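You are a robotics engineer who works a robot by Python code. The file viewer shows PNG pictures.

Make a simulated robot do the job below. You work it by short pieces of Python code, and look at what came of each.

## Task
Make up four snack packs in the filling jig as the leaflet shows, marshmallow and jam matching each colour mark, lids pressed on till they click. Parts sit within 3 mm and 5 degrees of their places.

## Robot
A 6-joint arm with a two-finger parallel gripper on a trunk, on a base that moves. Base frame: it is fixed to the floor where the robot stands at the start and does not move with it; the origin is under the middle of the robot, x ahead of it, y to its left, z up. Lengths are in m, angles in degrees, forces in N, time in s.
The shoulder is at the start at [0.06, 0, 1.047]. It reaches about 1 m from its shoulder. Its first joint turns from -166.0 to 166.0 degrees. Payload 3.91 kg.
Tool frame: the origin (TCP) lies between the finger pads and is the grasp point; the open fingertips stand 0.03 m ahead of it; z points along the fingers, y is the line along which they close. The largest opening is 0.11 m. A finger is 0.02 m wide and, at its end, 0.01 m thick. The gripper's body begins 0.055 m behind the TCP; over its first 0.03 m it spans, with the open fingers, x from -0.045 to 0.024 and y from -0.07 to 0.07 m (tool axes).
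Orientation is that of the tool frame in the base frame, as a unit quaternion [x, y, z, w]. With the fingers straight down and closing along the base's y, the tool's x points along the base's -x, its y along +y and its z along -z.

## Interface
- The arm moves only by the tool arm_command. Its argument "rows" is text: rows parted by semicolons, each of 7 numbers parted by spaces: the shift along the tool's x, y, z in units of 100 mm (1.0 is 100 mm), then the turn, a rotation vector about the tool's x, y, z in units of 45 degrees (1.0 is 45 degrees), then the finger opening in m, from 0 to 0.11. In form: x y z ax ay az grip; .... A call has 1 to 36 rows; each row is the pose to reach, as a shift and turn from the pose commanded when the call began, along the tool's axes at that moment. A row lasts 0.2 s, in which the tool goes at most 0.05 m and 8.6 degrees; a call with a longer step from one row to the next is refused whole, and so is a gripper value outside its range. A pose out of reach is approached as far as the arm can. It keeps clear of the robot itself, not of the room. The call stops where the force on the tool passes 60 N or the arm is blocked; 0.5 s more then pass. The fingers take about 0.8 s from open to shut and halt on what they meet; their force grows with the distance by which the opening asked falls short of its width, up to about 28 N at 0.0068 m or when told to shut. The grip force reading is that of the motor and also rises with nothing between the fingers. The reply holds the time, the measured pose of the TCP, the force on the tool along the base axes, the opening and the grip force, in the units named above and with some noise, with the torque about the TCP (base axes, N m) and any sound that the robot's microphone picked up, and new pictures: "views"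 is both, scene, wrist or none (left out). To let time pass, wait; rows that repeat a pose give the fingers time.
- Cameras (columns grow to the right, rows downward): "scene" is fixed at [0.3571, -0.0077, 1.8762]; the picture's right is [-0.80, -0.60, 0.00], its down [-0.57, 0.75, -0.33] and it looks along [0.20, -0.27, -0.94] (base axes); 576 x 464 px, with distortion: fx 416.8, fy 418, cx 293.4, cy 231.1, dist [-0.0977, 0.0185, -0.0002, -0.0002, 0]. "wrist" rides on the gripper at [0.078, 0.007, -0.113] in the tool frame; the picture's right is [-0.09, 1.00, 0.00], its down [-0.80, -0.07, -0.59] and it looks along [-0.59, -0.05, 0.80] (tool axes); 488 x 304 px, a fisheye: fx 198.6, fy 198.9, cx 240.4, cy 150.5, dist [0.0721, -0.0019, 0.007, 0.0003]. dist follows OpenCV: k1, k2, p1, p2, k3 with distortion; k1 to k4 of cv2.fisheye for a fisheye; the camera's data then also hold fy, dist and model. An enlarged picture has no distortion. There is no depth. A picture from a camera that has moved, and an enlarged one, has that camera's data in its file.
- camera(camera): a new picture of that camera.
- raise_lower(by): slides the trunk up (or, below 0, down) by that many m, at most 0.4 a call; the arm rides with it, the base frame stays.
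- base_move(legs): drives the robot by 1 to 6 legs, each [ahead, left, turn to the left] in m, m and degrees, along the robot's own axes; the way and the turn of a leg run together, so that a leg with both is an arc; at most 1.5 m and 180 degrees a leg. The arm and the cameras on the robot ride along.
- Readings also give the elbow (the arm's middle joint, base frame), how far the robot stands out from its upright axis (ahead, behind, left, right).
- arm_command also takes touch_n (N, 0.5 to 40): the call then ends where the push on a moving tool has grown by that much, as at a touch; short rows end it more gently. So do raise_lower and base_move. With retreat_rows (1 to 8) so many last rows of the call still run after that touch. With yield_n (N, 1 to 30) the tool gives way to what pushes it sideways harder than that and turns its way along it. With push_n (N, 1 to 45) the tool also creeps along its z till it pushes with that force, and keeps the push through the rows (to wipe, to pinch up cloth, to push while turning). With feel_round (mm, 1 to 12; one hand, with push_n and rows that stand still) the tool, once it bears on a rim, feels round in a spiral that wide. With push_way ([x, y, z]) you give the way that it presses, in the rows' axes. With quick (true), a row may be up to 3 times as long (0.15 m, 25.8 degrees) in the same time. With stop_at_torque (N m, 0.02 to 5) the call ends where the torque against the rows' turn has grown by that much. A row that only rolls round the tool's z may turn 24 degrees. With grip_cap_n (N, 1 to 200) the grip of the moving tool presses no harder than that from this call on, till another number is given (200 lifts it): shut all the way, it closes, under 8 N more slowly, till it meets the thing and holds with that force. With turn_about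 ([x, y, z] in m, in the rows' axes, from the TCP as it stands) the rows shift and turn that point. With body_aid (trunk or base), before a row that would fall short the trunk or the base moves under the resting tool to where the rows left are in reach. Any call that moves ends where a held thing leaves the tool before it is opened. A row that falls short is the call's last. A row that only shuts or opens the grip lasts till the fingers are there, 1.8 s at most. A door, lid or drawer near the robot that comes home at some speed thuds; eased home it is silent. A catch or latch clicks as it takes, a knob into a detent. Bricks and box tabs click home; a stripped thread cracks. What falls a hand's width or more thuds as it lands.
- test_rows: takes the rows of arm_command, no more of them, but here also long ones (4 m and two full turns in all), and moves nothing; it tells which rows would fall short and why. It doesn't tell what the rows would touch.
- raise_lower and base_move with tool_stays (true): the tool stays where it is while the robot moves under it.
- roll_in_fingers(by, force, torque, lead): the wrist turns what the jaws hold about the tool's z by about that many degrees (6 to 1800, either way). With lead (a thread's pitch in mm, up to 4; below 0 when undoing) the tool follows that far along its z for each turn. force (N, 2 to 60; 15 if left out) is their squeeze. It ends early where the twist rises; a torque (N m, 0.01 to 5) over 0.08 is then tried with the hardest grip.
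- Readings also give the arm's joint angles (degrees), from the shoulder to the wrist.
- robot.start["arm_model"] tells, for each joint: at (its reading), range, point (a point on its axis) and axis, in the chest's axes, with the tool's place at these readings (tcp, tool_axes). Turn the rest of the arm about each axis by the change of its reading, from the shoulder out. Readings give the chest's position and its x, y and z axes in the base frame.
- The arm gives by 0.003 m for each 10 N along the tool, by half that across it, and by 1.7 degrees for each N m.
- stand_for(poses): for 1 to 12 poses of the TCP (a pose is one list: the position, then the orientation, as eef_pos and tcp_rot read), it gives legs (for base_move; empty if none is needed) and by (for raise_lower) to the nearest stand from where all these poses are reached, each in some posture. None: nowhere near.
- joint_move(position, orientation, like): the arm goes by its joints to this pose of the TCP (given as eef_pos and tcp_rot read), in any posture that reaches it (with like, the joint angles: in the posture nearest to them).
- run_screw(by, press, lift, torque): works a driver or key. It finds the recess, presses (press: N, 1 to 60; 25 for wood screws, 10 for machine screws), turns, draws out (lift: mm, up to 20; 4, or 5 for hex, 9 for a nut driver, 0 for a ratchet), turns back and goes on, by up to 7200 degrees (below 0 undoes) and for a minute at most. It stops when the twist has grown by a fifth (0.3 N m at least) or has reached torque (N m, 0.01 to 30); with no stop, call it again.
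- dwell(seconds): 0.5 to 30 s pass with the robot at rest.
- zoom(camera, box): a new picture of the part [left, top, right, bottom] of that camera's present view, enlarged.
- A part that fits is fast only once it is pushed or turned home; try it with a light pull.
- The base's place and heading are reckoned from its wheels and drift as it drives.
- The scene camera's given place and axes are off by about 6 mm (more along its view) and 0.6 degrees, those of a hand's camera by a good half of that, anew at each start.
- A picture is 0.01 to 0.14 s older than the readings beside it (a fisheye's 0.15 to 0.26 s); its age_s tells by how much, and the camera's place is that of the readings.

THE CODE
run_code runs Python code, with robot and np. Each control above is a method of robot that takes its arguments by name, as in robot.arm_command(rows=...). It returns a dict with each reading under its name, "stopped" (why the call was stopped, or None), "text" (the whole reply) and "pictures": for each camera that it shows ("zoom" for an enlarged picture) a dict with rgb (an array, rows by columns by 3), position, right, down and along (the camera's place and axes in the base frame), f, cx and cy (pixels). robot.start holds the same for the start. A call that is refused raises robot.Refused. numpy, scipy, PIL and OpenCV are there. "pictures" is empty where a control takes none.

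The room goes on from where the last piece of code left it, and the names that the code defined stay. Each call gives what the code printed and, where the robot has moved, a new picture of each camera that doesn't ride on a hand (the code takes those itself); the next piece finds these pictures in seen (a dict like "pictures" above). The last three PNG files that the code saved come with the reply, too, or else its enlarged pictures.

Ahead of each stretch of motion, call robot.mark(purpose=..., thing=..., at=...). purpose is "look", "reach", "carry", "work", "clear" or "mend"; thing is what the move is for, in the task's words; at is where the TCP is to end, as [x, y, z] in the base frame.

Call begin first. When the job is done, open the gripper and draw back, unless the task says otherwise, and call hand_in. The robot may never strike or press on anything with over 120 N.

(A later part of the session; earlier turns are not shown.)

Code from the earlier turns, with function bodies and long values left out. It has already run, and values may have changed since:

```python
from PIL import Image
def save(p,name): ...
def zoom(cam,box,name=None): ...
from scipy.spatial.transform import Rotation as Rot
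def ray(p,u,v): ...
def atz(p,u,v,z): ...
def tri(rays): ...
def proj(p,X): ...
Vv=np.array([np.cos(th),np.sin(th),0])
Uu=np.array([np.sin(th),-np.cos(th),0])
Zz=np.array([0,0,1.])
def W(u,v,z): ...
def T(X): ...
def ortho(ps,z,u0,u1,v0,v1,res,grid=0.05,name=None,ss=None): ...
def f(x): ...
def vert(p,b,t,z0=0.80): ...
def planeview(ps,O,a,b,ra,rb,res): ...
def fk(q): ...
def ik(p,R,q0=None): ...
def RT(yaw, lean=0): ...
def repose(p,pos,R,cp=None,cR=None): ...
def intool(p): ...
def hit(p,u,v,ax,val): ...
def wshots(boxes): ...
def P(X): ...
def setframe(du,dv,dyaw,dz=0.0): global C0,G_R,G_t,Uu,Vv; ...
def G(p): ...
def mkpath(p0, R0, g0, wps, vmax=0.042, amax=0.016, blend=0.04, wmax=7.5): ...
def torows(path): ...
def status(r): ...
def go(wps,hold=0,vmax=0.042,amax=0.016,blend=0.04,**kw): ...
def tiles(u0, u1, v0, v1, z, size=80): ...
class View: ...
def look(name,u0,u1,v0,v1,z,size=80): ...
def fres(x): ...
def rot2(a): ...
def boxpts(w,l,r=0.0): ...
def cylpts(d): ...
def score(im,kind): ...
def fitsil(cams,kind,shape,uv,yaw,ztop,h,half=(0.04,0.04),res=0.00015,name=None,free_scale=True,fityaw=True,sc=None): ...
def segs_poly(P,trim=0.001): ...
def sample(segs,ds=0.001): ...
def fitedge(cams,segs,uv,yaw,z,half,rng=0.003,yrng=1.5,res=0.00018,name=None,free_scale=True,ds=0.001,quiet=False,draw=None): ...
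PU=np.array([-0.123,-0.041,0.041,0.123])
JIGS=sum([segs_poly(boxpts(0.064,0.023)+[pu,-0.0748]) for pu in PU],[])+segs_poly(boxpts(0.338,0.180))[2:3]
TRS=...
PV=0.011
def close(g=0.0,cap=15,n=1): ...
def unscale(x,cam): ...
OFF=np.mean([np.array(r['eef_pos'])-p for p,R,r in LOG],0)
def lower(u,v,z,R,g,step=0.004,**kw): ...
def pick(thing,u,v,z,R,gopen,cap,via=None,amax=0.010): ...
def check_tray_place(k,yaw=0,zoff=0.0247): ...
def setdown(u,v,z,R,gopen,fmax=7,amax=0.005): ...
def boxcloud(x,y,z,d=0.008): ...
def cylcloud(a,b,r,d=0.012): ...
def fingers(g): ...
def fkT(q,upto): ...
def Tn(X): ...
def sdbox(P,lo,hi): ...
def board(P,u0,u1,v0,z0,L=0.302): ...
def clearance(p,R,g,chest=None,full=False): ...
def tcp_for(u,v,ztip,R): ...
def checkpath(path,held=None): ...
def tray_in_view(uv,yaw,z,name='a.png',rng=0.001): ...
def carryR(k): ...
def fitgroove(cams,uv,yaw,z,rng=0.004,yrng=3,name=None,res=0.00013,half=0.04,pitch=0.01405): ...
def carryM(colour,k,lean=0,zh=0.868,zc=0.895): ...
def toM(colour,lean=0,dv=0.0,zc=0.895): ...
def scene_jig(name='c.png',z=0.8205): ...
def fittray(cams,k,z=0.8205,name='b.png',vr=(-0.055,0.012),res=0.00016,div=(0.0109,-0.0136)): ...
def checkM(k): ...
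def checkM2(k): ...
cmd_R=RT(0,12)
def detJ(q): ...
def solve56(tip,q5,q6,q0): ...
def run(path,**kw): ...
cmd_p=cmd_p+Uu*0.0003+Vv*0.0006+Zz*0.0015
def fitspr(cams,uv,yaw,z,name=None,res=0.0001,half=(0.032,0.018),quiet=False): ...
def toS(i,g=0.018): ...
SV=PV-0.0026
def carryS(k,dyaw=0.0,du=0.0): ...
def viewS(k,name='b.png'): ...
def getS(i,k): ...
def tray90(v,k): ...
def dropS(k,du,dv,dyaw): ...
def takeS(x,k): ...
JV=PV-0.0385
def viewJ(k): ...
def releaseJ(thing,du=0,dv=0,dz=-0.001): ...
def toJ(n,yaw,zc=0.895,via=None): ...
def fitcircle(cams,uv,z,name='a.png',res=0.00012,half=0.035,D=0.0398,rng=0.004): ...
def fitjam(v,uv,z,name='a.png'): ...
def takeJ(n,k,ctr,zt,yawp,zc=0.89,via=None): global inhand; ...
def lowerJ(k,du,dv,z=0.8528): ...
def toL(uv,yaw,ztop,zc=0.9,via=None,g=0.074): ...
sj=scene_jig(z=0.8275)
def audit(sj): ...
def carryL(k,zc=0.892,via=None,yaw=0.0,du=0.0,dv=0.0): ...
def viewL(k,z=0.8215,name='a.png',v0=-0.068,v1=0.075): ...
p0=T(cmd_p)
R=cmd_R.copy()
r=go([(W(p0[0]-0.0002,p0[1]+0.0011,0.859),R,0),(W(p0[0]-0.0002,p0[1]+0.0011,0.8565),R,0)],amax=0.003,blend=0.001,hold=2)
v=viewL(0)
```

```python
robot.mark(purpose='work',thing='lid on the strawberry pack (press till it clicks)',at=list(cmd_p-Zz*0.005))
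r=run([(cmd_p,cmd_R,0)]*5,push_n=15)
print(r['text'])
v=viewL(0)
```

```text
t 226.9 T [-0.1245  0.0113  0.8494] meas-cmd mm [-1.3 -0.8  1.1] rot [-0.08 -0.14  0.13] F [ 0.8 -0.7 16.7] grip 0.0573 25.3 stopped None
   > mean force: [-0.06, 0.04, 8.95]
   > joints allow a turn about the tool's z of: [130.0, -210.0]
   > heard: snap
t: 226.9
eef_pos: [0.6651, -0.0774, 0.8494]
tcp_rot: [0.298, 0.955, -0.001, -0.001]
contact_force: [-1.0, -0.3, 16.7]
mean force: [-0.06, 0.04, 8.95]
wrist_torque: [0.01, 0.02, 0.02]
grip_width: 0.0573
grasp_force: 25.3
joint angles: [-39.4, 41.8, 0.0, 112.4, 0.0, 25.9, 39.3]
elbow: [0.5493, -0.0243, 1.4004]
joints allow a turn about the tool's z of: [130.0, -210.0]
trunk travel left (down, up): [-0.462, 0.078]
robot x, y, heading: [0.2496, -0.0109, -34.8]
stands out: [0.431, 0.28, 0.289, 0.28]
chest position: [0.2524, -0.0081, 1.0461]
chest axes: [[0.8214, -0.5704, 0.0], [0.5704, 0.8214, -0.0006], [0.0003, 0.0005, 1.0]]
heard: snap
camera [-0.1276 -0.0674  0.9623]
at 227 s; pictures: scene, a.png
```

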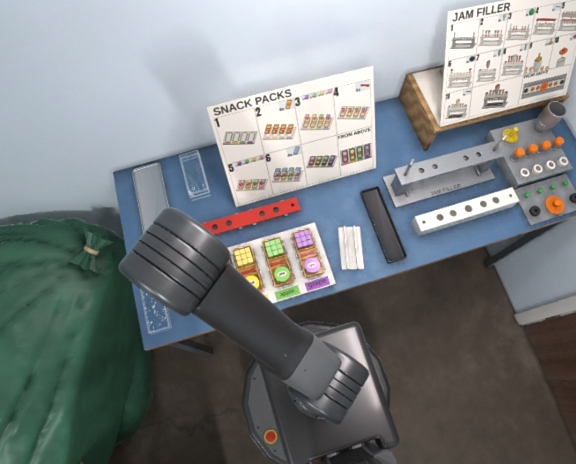

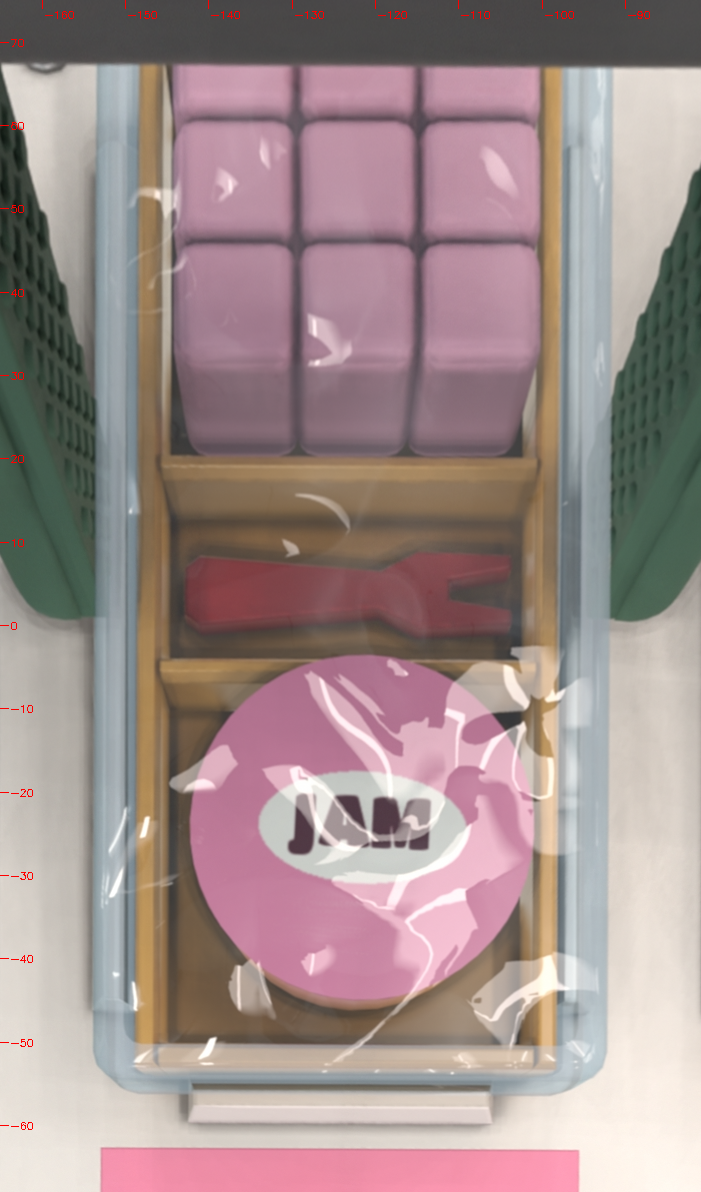

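```python
OFF[2]=-0.0002
def after_push(r):
    cmd_p[2]=r['eef_pos'][2]-OFF[2]-0.0003*r['contact_force'][2];return r['eef_pos'][2]-OFF[2]
zhome=after_push(r);print(zhome,cmd_p[2])
def raw(): return zoom('wrist',[200,20,300,120])['rgb']
def pulltest(zhome,name='a.png'):
    a=raw();p=cmd_p.copy();path=[]
    for z in (zhome,zhome+0.003,zhome+0.003,zhome+0.003): q=p.copy();q[2]=z;path.append((q,cmd_R,0))
    robot.mark(purpose='work',thing='lid (light pull to check that it holds)',at=list(path[-1][0]))
    r=run(path);b=raw()
    Image.fromarray(np.hstack([a,b,np.clip(np.abs(a.astype(int)-b)*4,0,255).astype(np.uint8)])).save(name);return r
r=pulltest(zhome)
```

```text
0.8496 0.8445900000000001
t 227.8 T [-0.126   0.0124  0.8519] meas-cmd mm [-2.8  0.3 -0.7] rot [-0.04 -0.25 -0.01] F [-0.   0.4 -0.2] grip 0.0573 24.8 stopped None
   > mean force: [-0.15, 0.11, -0.27]
   > joints allow a turn about the tool's z of: [130.0, -210.0]
at 228 s; pictures: scene, a.png
```

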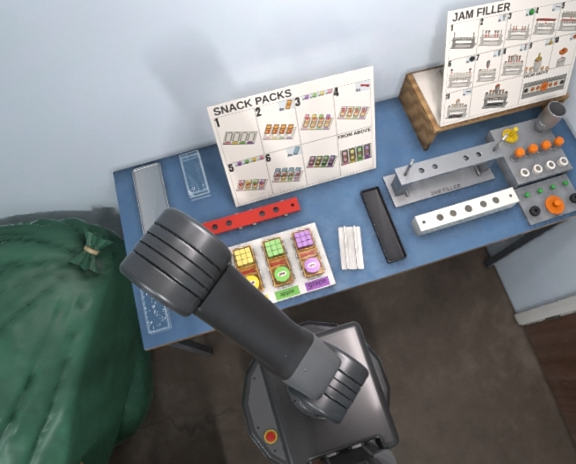

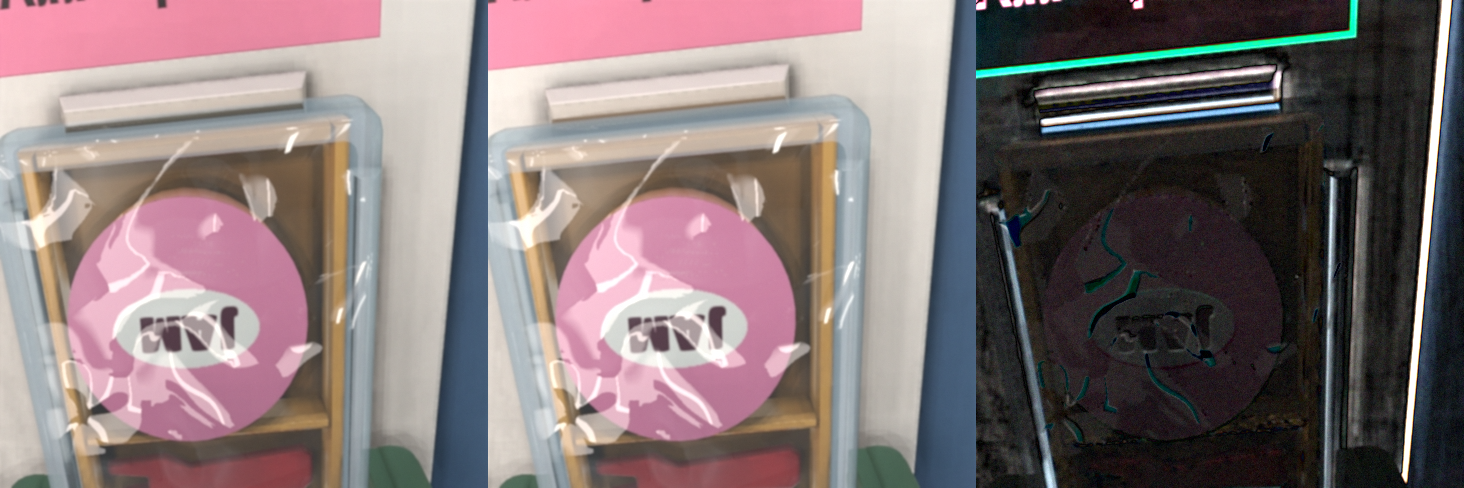

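```python
def setback(zhome):
    q=cmd_p.copy();q[2]=zhome-0.0007;q1=(cmd_p+q)/2
    robot.mark(purpose='clear',thing='closed pack (set back, let go)',at=list(q))
    r=run([(q1,cmd_R,0),(q,cmd_R,0)])
    assert r['contact_force'][2]<7
    return run([(q,cmd_R,0.070)])
r=setback(zhome)
v=toL((-0.2973,-0.0075),-0.1,0.8175,zc=0.885)
o=ortho(v.cams(),0.8175,-0.343,-0.253,-0.09,0.075,0.00014,name='a.png',grid=0.01);print(T(v.cams()[0]['position']))
sj=scene_jig(z=0.8315)
```

```text
t 228.5 T [-0.1258  0.0112  0.8496] meas-cmd mm [-2.6 -0.9  0.7] rot [ 0.03 -0.11  0.13] F [-0.7 -0.2  1.7] grip 0.0573 25.1 stopped None
   > joints allow a turn about the tool's z of: [130.0, -210.0]
t 229.3 T [-0.1241  0.0119  0.8496] meas-cmd mm [-0.9 -0.2  0.7] rot [-0.18 -0.18  0.13] F [-0.1  0.1  0.3] grip 0.0708 0.0 stopped None
   > mean force: [-0.18, 0.1, 0.4]
   > joints allow a turn about the tool's z of: [130.0, -210.0]
rows 9 least clearance [((182.2, 'body', 'board'), 0, np.float64(0.0)), ((189.4, 'fing', 'board'), 1, np.float64(0.0)), ((203.3, 'fing', 'board'), 2, np.float64(0.0))] max ik err 0.0
t 231.7 T [-0.2992 -0.0074  0.866 ] meas-cmd mm [-1.9  0.1  0.5] rot [-0.08 -0.14 -0.11] F [-0.3 -0.1  0.2] grip 0.0744 0.1 stopped None
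   > mean force: [-0.05, -0.05, -0.34]
   > joints allow a turn about the tool's z of: [110.0, -230.0]
[-0.3015 -0.087   0.9795]
at 232 s; pictures: scene, a.png, c.png
```

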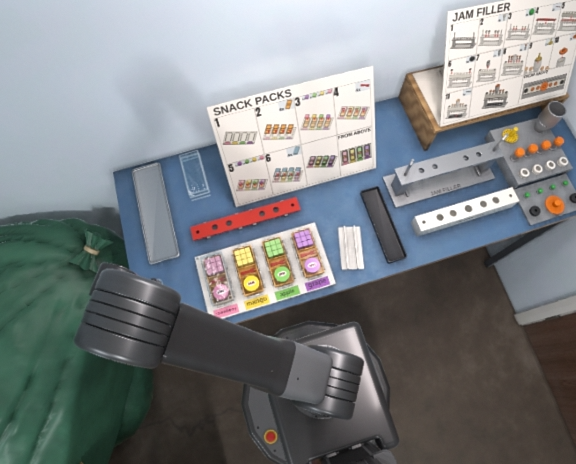

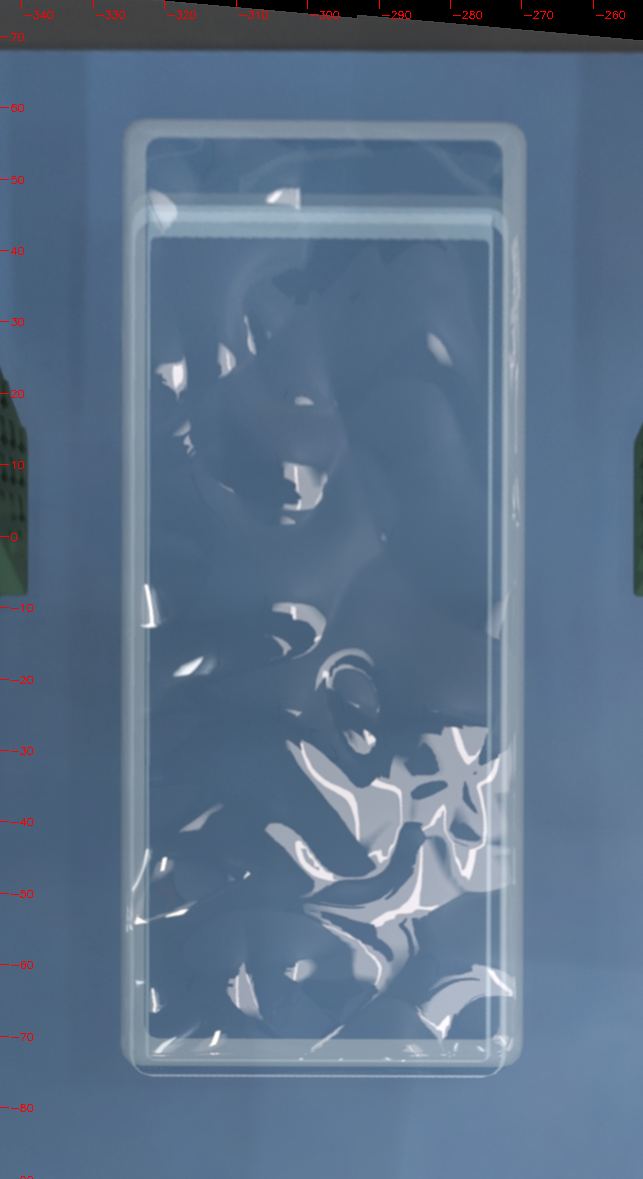

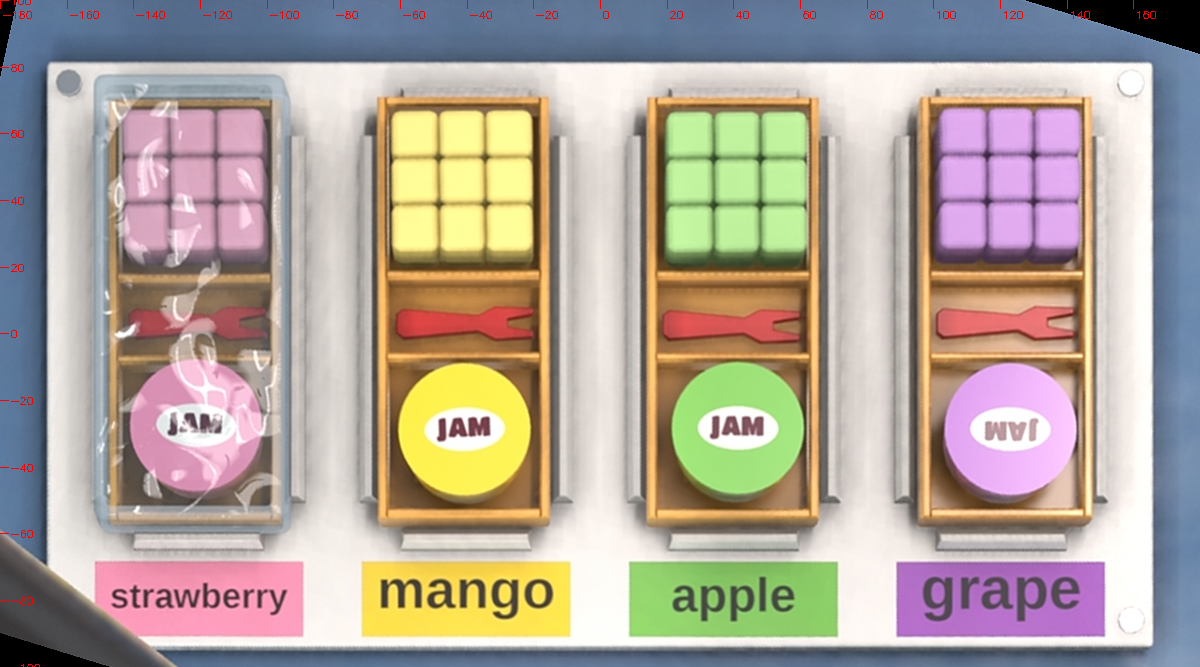

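```python
cmd_p[2]+=0.001
r=pick('lid',-0.2977,-0.0070,0.8336,RT(-0.2),0.072,25,amax=0.007)
assert 0.054<r['grip_width']<0.061
r=carryL(1,yaw=0.0,du=-0.0005,dv=0.0003,zc=0.893)
def nearL(k,z=0.823):
    v=viewL(k);o=ortho(v.cams(),z,PU[k]-0.036,PU[k]+0.036,-0.064,-0.036,0.00005,name='b.png',grid=0.005);return v
v=nearL(1)
```

```text
t 234.4 T [-0.2989 -0.0063  0.8328] meas-cmd mm [-1.2  0.7 -0.8] rot [-0.08 -0.14  0.24] F [ 0.5 -0.2 -0.8] grip 0.0575 25.9 stopped None
   > joints allow a turn about the tool's z of: [110.0, -230.0]
t 237.5 T [-0.0423  0.011   0.8607] meas-cmd mm [-0.8 -0.3 -0.3] rot [-0.22 -0.07  0.04] F [-0.1 -0.1 -0.5] grip 0.0573 24.7 stopped None
   > mean force: [0.12, -0.06, 0.43]
   > joints allow a turn about the tool's z of: [140.0, -200.0]
camera [-0.0456 -0.0682  0.975 ]
at 238 s; pictures: scene, a.png, b.png
```

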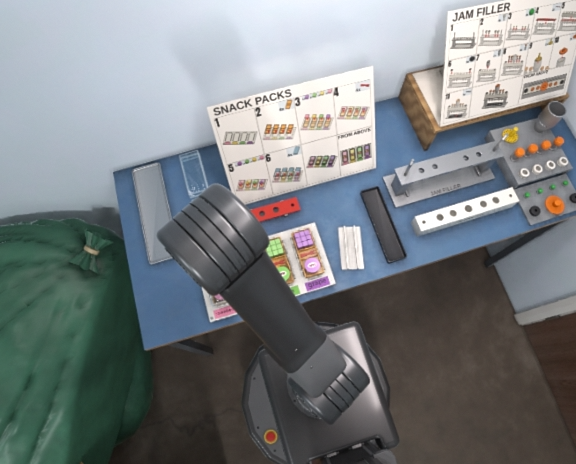

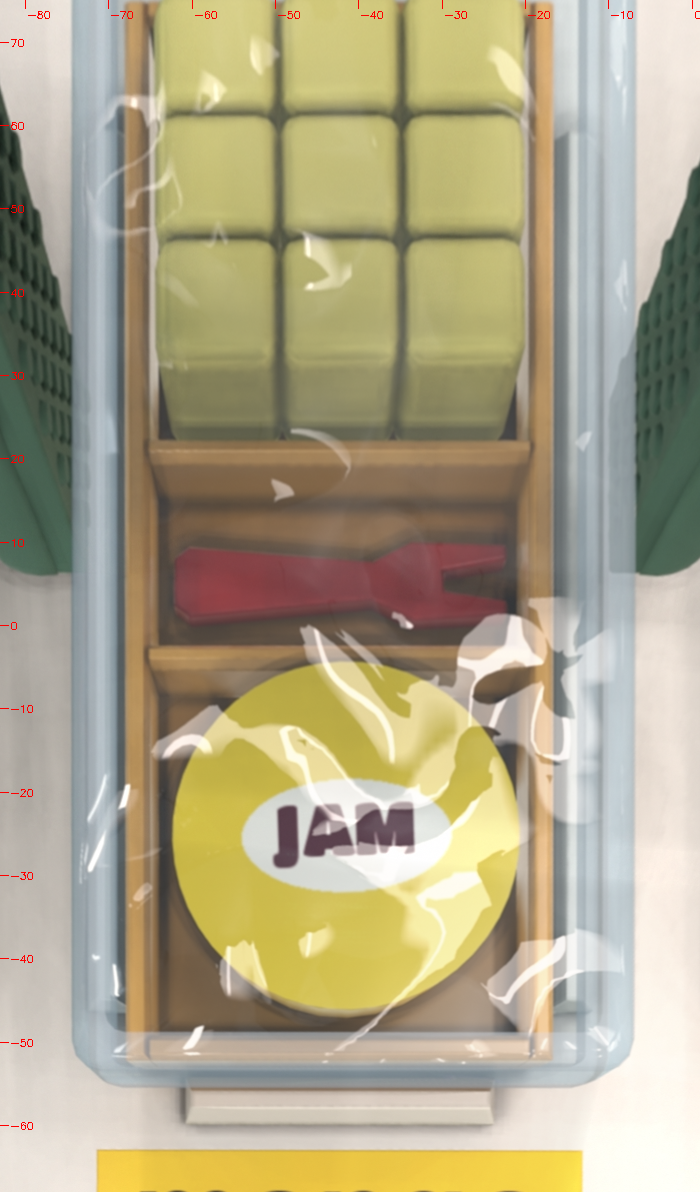

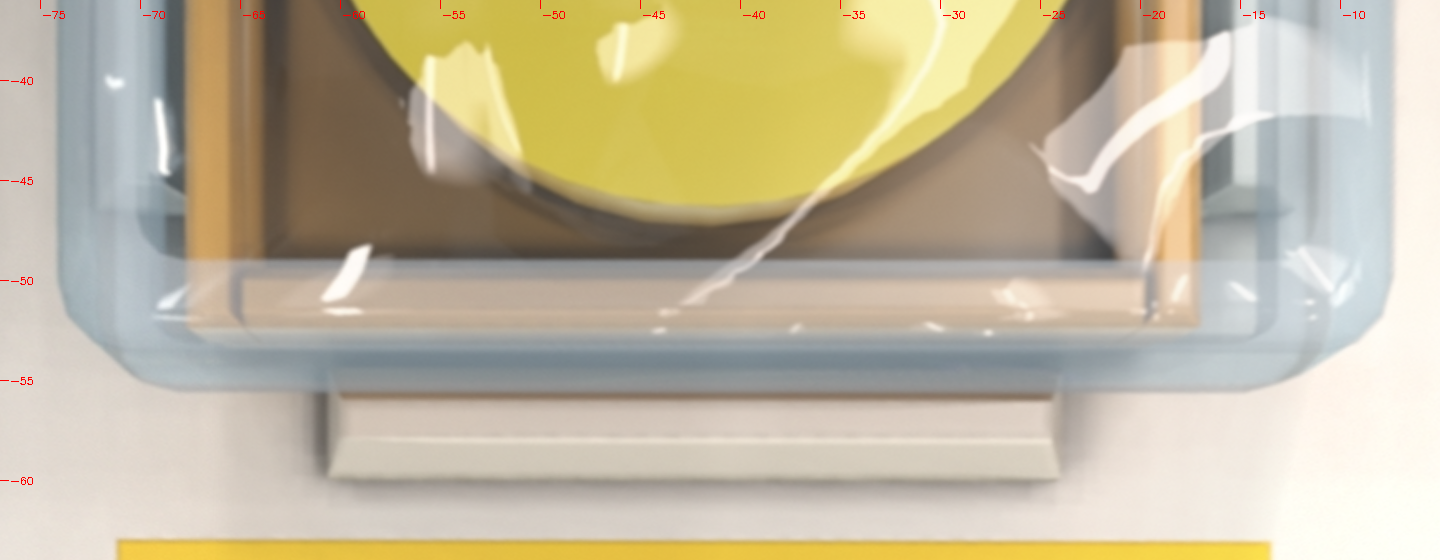

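```python
def toRim(k,du,dv,dyaw=0,z=0.8565):
    p0=T(cmd_p);R=Rot.from_rotvec(Zz*np.radians(dyaw)).as_matrix()@cmd_R
    r=go([(W(p0[0]+du,p0[1]+dv,z+0.0025),R,0),(W(p0[0]+du,p0[1]+dv,z),R,0)],amax=0.003,blend=0.001,hold=1)
    return nearL(k,0.8215)
v=toRim(1,-0.0008,-0.0005,0.1)
```

```text
t 238.7 T [-0.0447  0.0109  0.8562] meas-cmd mm [-2.4  0.1 -0.3] rot [-0.14  0.08 -0.06] F [ 1.1 -0.3  0.2] grip 0.0573 25.4 stopped None
   > joints allow a turn about the tool's z of: [140.0, -200.0]
camera [-0.0463 -0.0687  0.9705]
at 239 s; pictures: scene, a.png, b.png
```

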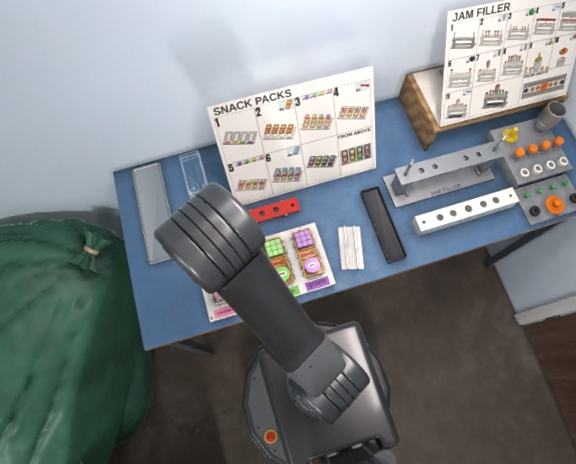

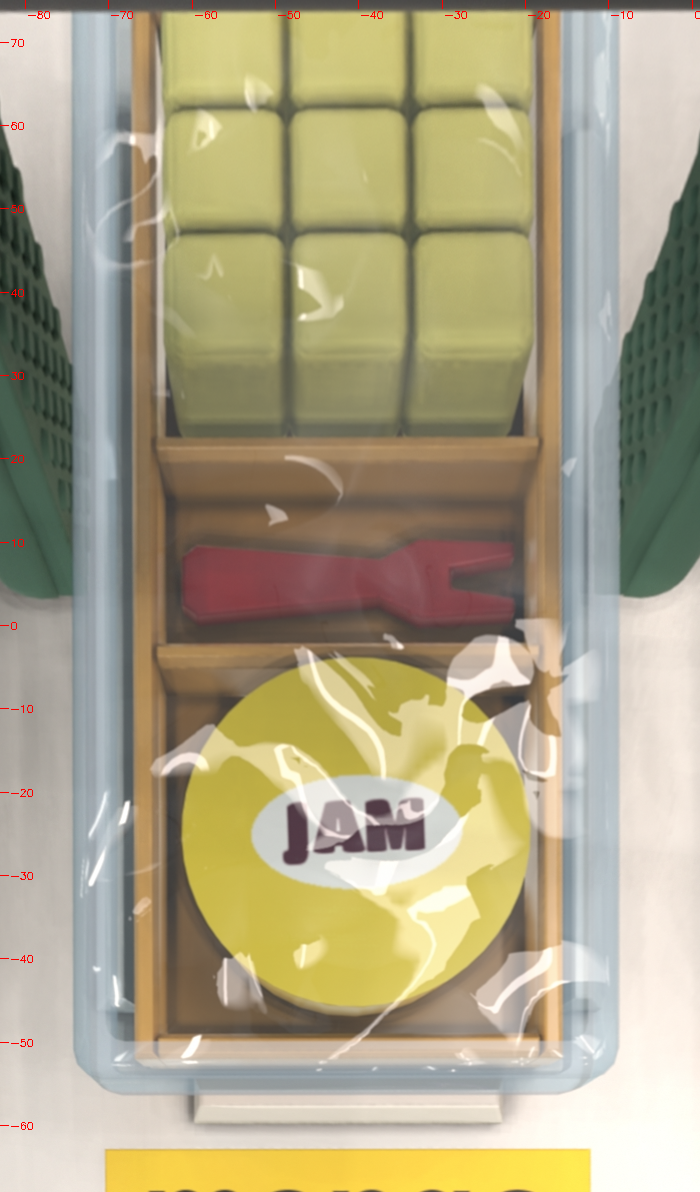

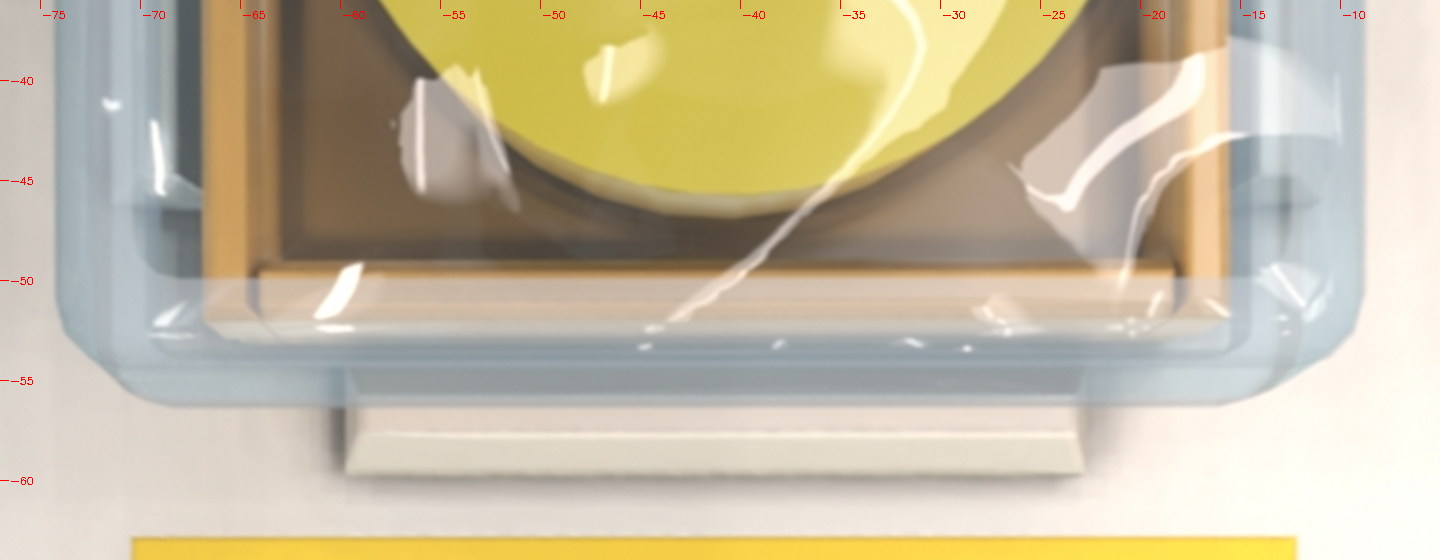

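```python
def press(name,du=0,dv=0):
    robot.mark(purpose='work',thing='lid on the %s pack (press till it clicks)'%name,at=list(cmd_p-Zz*0.007))
    r=run([(cmd_p+Uu*du+Vv*dv,cmd_R,0)]*5,push_n=15)
    zh=after_push(r);print('home z',zh,'torque',r['wrist_torque']);return r,zh
r,zhome=press('mango',0.0002,0.0002)
if 'snap' in r['text'] or 'click' in r['text']: r=pulltest(zhome)
```

```text
t 239.9 T [-0.0432  0.0107  0.8496] meas-cmd mm [-1.1 -0.3 -0.2] rot [-0.11 -0.03 -0.06] F [-0.1 -1.6 16.1] grip 0.0573 24.7 stopped None
   > mean force: [-1.32, -0.26, 10.8]
   > joints allow a turn about the tool's z of: [140.0, -200.0]
   > heard: snap
home z 0.8498 torque [0.01, 0.0, 0.01]
t 240.9 T [-0.044   0.0091  0.8523] meas-cmd mm [-1.9 -1.9 -0.5] rot [-0.08 -0.14 -0.06] F [ 0.5  0.8 -0.9] grip 0.0573 25.2 stopped None
   > mean force: [-0.08, -0.27, -0.35]
   > joints allow a turn about the tool's z of: [140.0, -200.0]
at 241 s; pictures: scene, a.png
```

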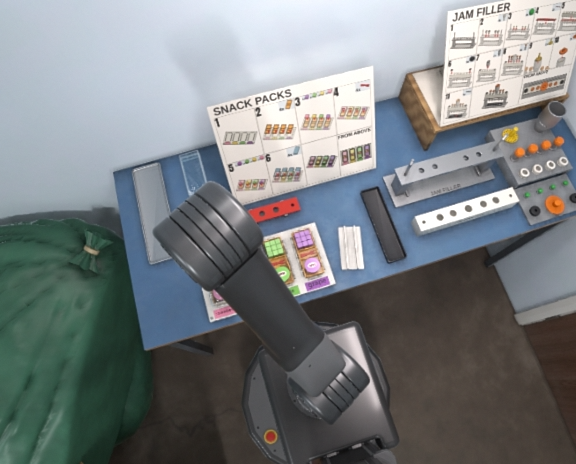

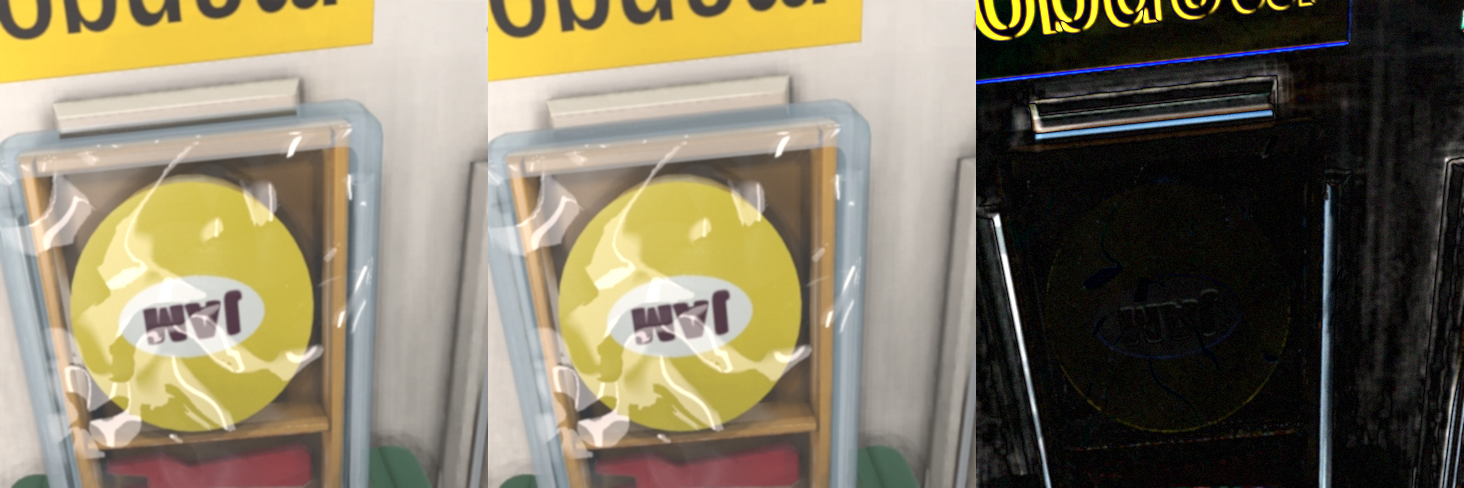

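```python
r=setback(zhome)
v=toL((-0.115,0.3245),0.6,0.835,zc=0.895,via=[(W(-0.115,0.18,0.9),RT(0.6),0.072,0.09)],g=0.072)
o=ortho(v.cams(),0.836,-0.16,-0.07,0.242,0.407,0.00014,name='a.png',grid=0.01);print(T(v.cams()[0]['position']))
sj=scene_jig(z=0.8315)
```

```text
t 241.6 T [-0.0431  0.0109  0.849 ] meas-cmd mm [-1.  -0.1 -0.1] rot [-0.11 -0.03 -0.06] F [-0.3  0.9  1.7] grip 0.0573 25.3 stopped None
   > joints allow a turn about the tool's z of: [140.0, -200.0]
t 242.5 T [-0.0447  0.0097  0.8482] meas-cmd mm [-2.6 -1.3 -0.9] rot [-0.08 -0.14 -0.06] F [ 0.1 -0.  -0.1] grip 0.0702 0.1 stopped None
   > mean force: [-0.44, -0.1, 1.87]
   > joints allow a turn about the tool's z of: [140.0, -200.0]
rows 12 least clearance [((33.9, 'hous', 'wall'), 11, np.float64(0.0)), ((34.8, 'body', 'board'), 9, np.float64(0.0)), ((34.8, 'body', 'board'), 10, np.float64(0.0))] max ik err 0.0
t 245.8 T [-0.1164  0.3243  0.8819] meas-cmd mm [-1.4 -0.2 -1.1] rot [-0.14  0.07  0.27] F [-0.3  0.6 -0.4] grip 0.0713 0.0 stopped None
   > mean force: [0.29, -0.01, -0.23]
   > joints allow a turn about the tool's z of: [150.0, -190.0]
[-0.1183  0.245   0.997 ]
at 246 s; pictures: scene, a.png, c.png
```

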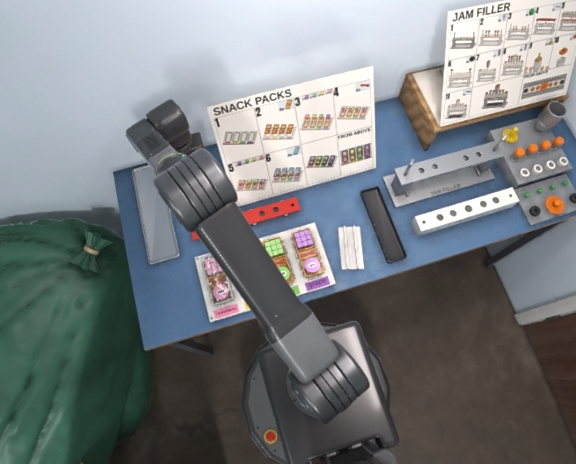

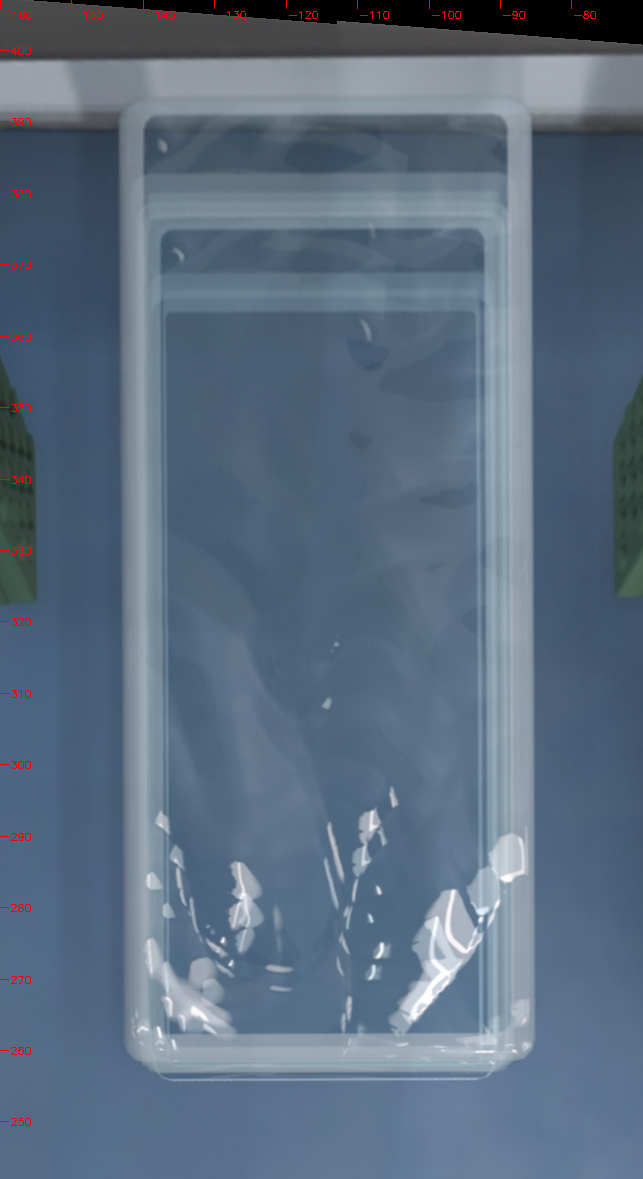

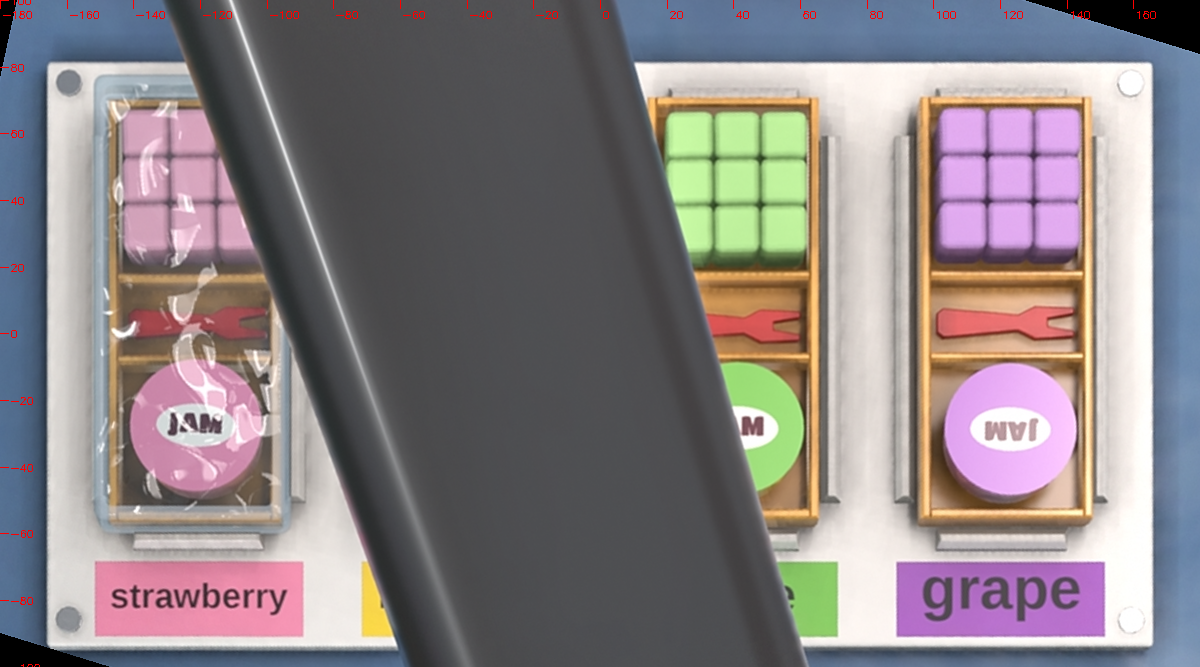

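```python
HL=boxcloud((-0.068,0.068),(-0.03,0.03),(0.017,0.036))
r=pick('lid',-0.1141,0.3250,0.854,RT(0.25),0.070,25,amax=0.007)
assert 0.054<r['grip_width']<0.061
def carryL2(k,zc=0.895,yaw=0.0,du=0.0,dv=0.0):
    p0=T(cmd_p);R=RT(yaw);tgt=W(PU[k]+du,PV+dv,0.861)
    wps=[(W(p0[0],p0[1],zc),cmd_R,0,0.025),(W(-0.11,0.09,zc),R,0,0.09),(W(PU[k]+du,PV+dv,zc-0.003),R,0,0.016),(tgt,R,0)]
    path=mkpath(cmd_p,cmd_R,0,wps,vmax=0.036,amax=0.009);checkpath(path,HL)
    print('lowest lid bottom in transit',min(T(p)[2]-0.0355 for p,R,g in path if abs(T(p)[0]-PU[k]-du)>0.002 and abs(T(p)[1]-p0[1])>0.003))
    robot.mark(purpose='carry',thing='lid to its tray',at=list(tgt-Zz*0.009))
    return run(path+[path[-1]]*2)
r=carryL2(2,du=-0.0014,dv=-0.0005)
v=nearL(2)
```

```text
t 248.0 T [-0.1165  0.3245  0.8539] meas-cmd mm [-2.4 -0.5 -0.1] rot [-0.14  0.08  0.01] F [-0.4  0.4  0.4] grip 0.0574 25.1 stopped None
   > joints allow a turn about the tool's z of: [150.0, -190.0]
rows 17 least clearance [((24.9, 'held', 'wall'), 0, np.float64(0.0)), ((25.1, 'held', 'wall'), 1, np.float64(0.0)), ((32.9, 'body', 'board'), 4, np.float64(0.0))] max ik err 0.0
lowest lid bottom in transit 0.8565412206592676
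t 251.8 T [0.0392 0.0111 0.8608] meas-cmd mm [-0.4  0.6 -0.2] rot [-0.14  0.08  0.29] F [-0.4  0.4 -0.2] grip 0.0574 25.2 stopped None
   > mean force: [-0.39, -0.29, -0.09]
   > joints allow a turn about the tool's z of: [160.0, -180.0]
camera [ 0.0355 -0.069   0.975 ]
at 252 s; pictures: scene, a.png, b.png
```

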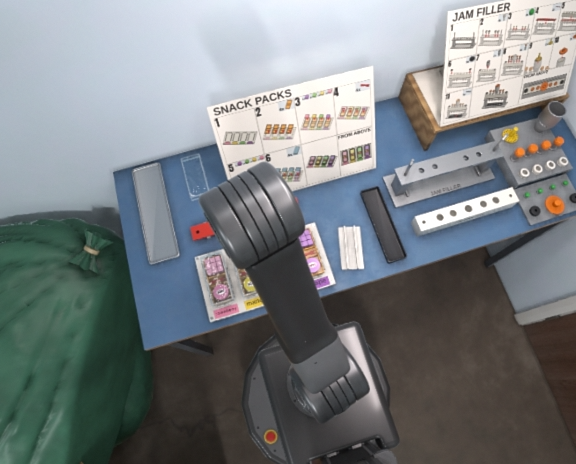

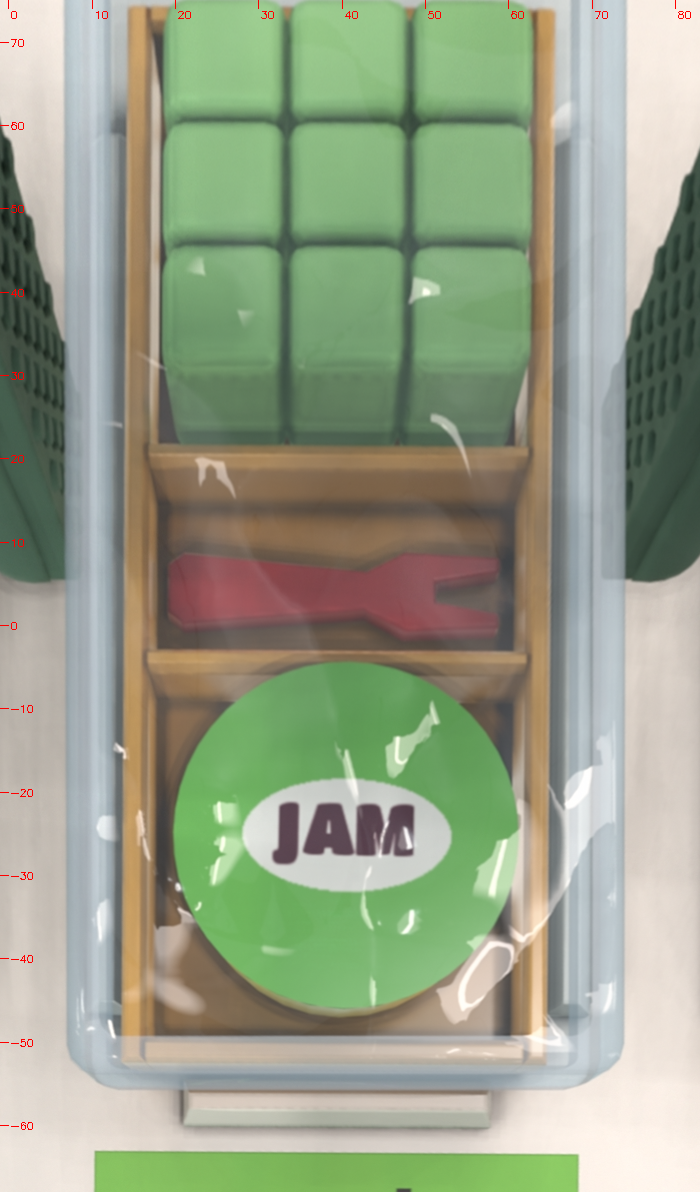

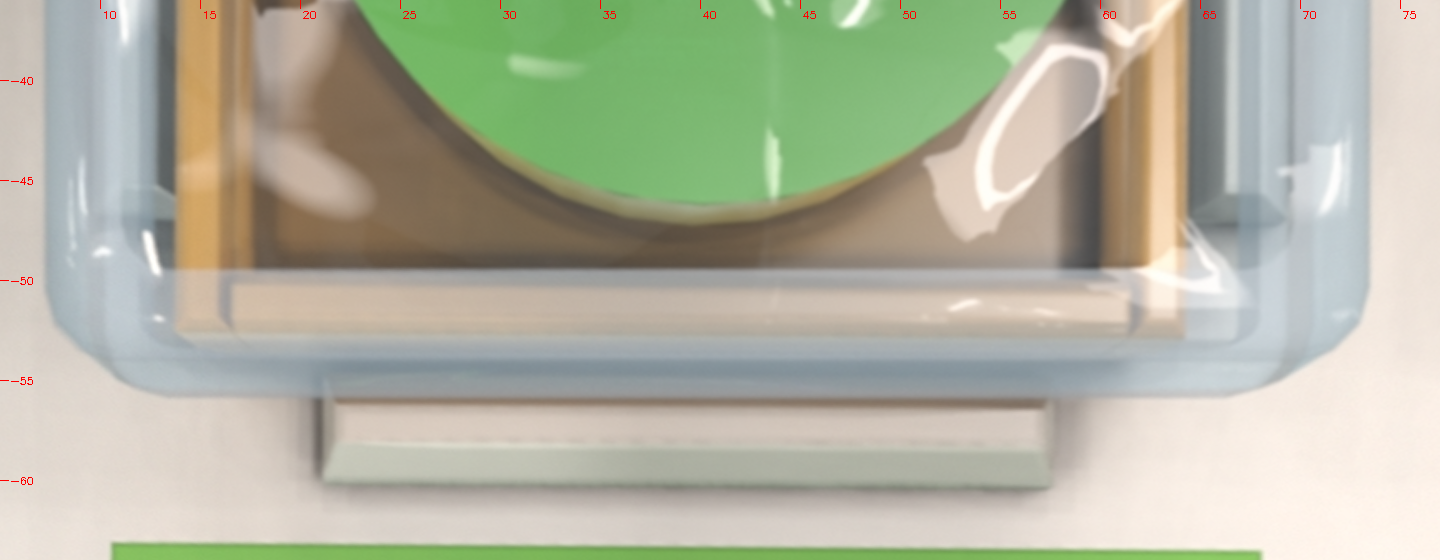

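```python
v=toRim(2,-0.0002,-0.0005,-0.35)
```

```text
t 252.7 T [0.0381 0.008  0.8566] meas-cmd mm [-1.3 -2.   0.1] rot [-0.29  0.15 -0.08] F [-0.7 -0.2  0.1] grip 0.0574 24.9 stopped None
   > joints allow a turn about the tool's z of: [160.0, -180.0]
camera [ 0.0348 -0.0695  0.9705]
at 253 s; pictures: scene, a.png, b.png
```

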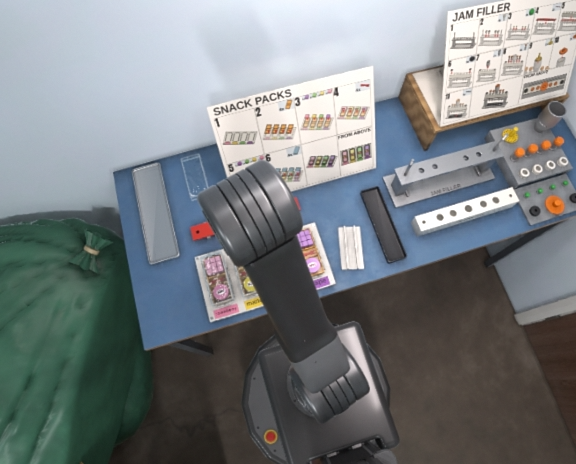

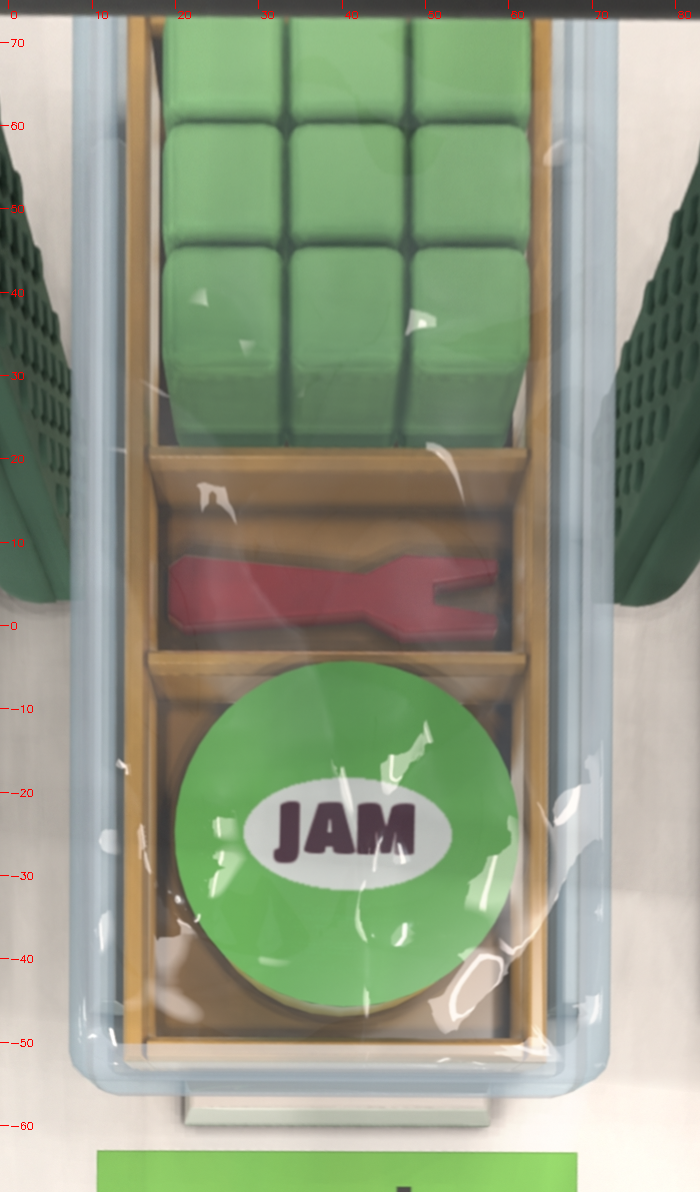

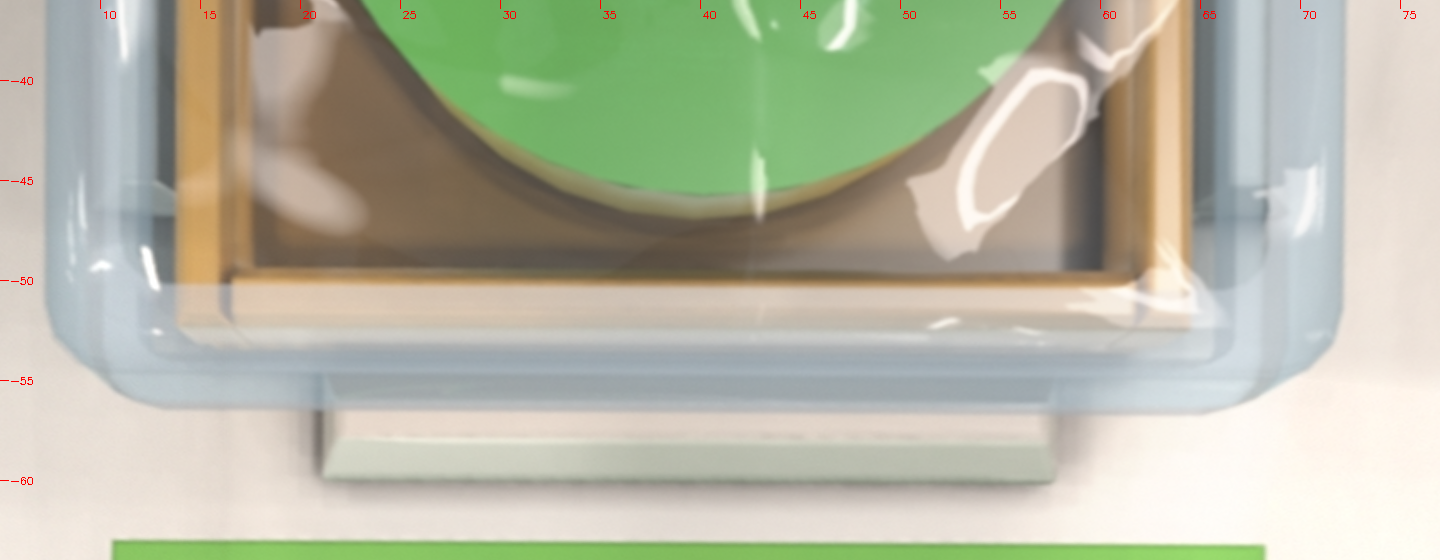

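```python
r,zhome=press('apple',-0.0002,0.0002)
if 'snap' in r['text'] or 'click' in r['text']: r=pulltest(zhome)
```

```text
t 253.9 T [0.0377 0.0087 0.85  ] meas-cmd mm [-1.5 -1.5 -0.2] rot [-0.33 -0.1   0.14] F [ 2.7  1.5 14.3] grip 0.0574 25.6 stopped None
   > mean force: [0.2, -2.65, 10.43]
   > joints allow a turn about the tool's z of: [160.0, -180.0]
   > heard: snap
home z 0.8502 torque [0.0, 0.14, -0.01]
t 254.8 T [0.0388 0.01   0.8531] meas-cmd mm [-0.4 -0.2 -0.1] rot [-0.19 -0.18  0.14] F [ 1.6  1.2 -1.2] grip 0.0574 24.9 stopped None
   > mean force: [-0.39, -1.84, -1.38]
   > joints allow a turn about the tool's z of: [160.0, -180.0]
at 255 s; pictures: scene, a.png
```

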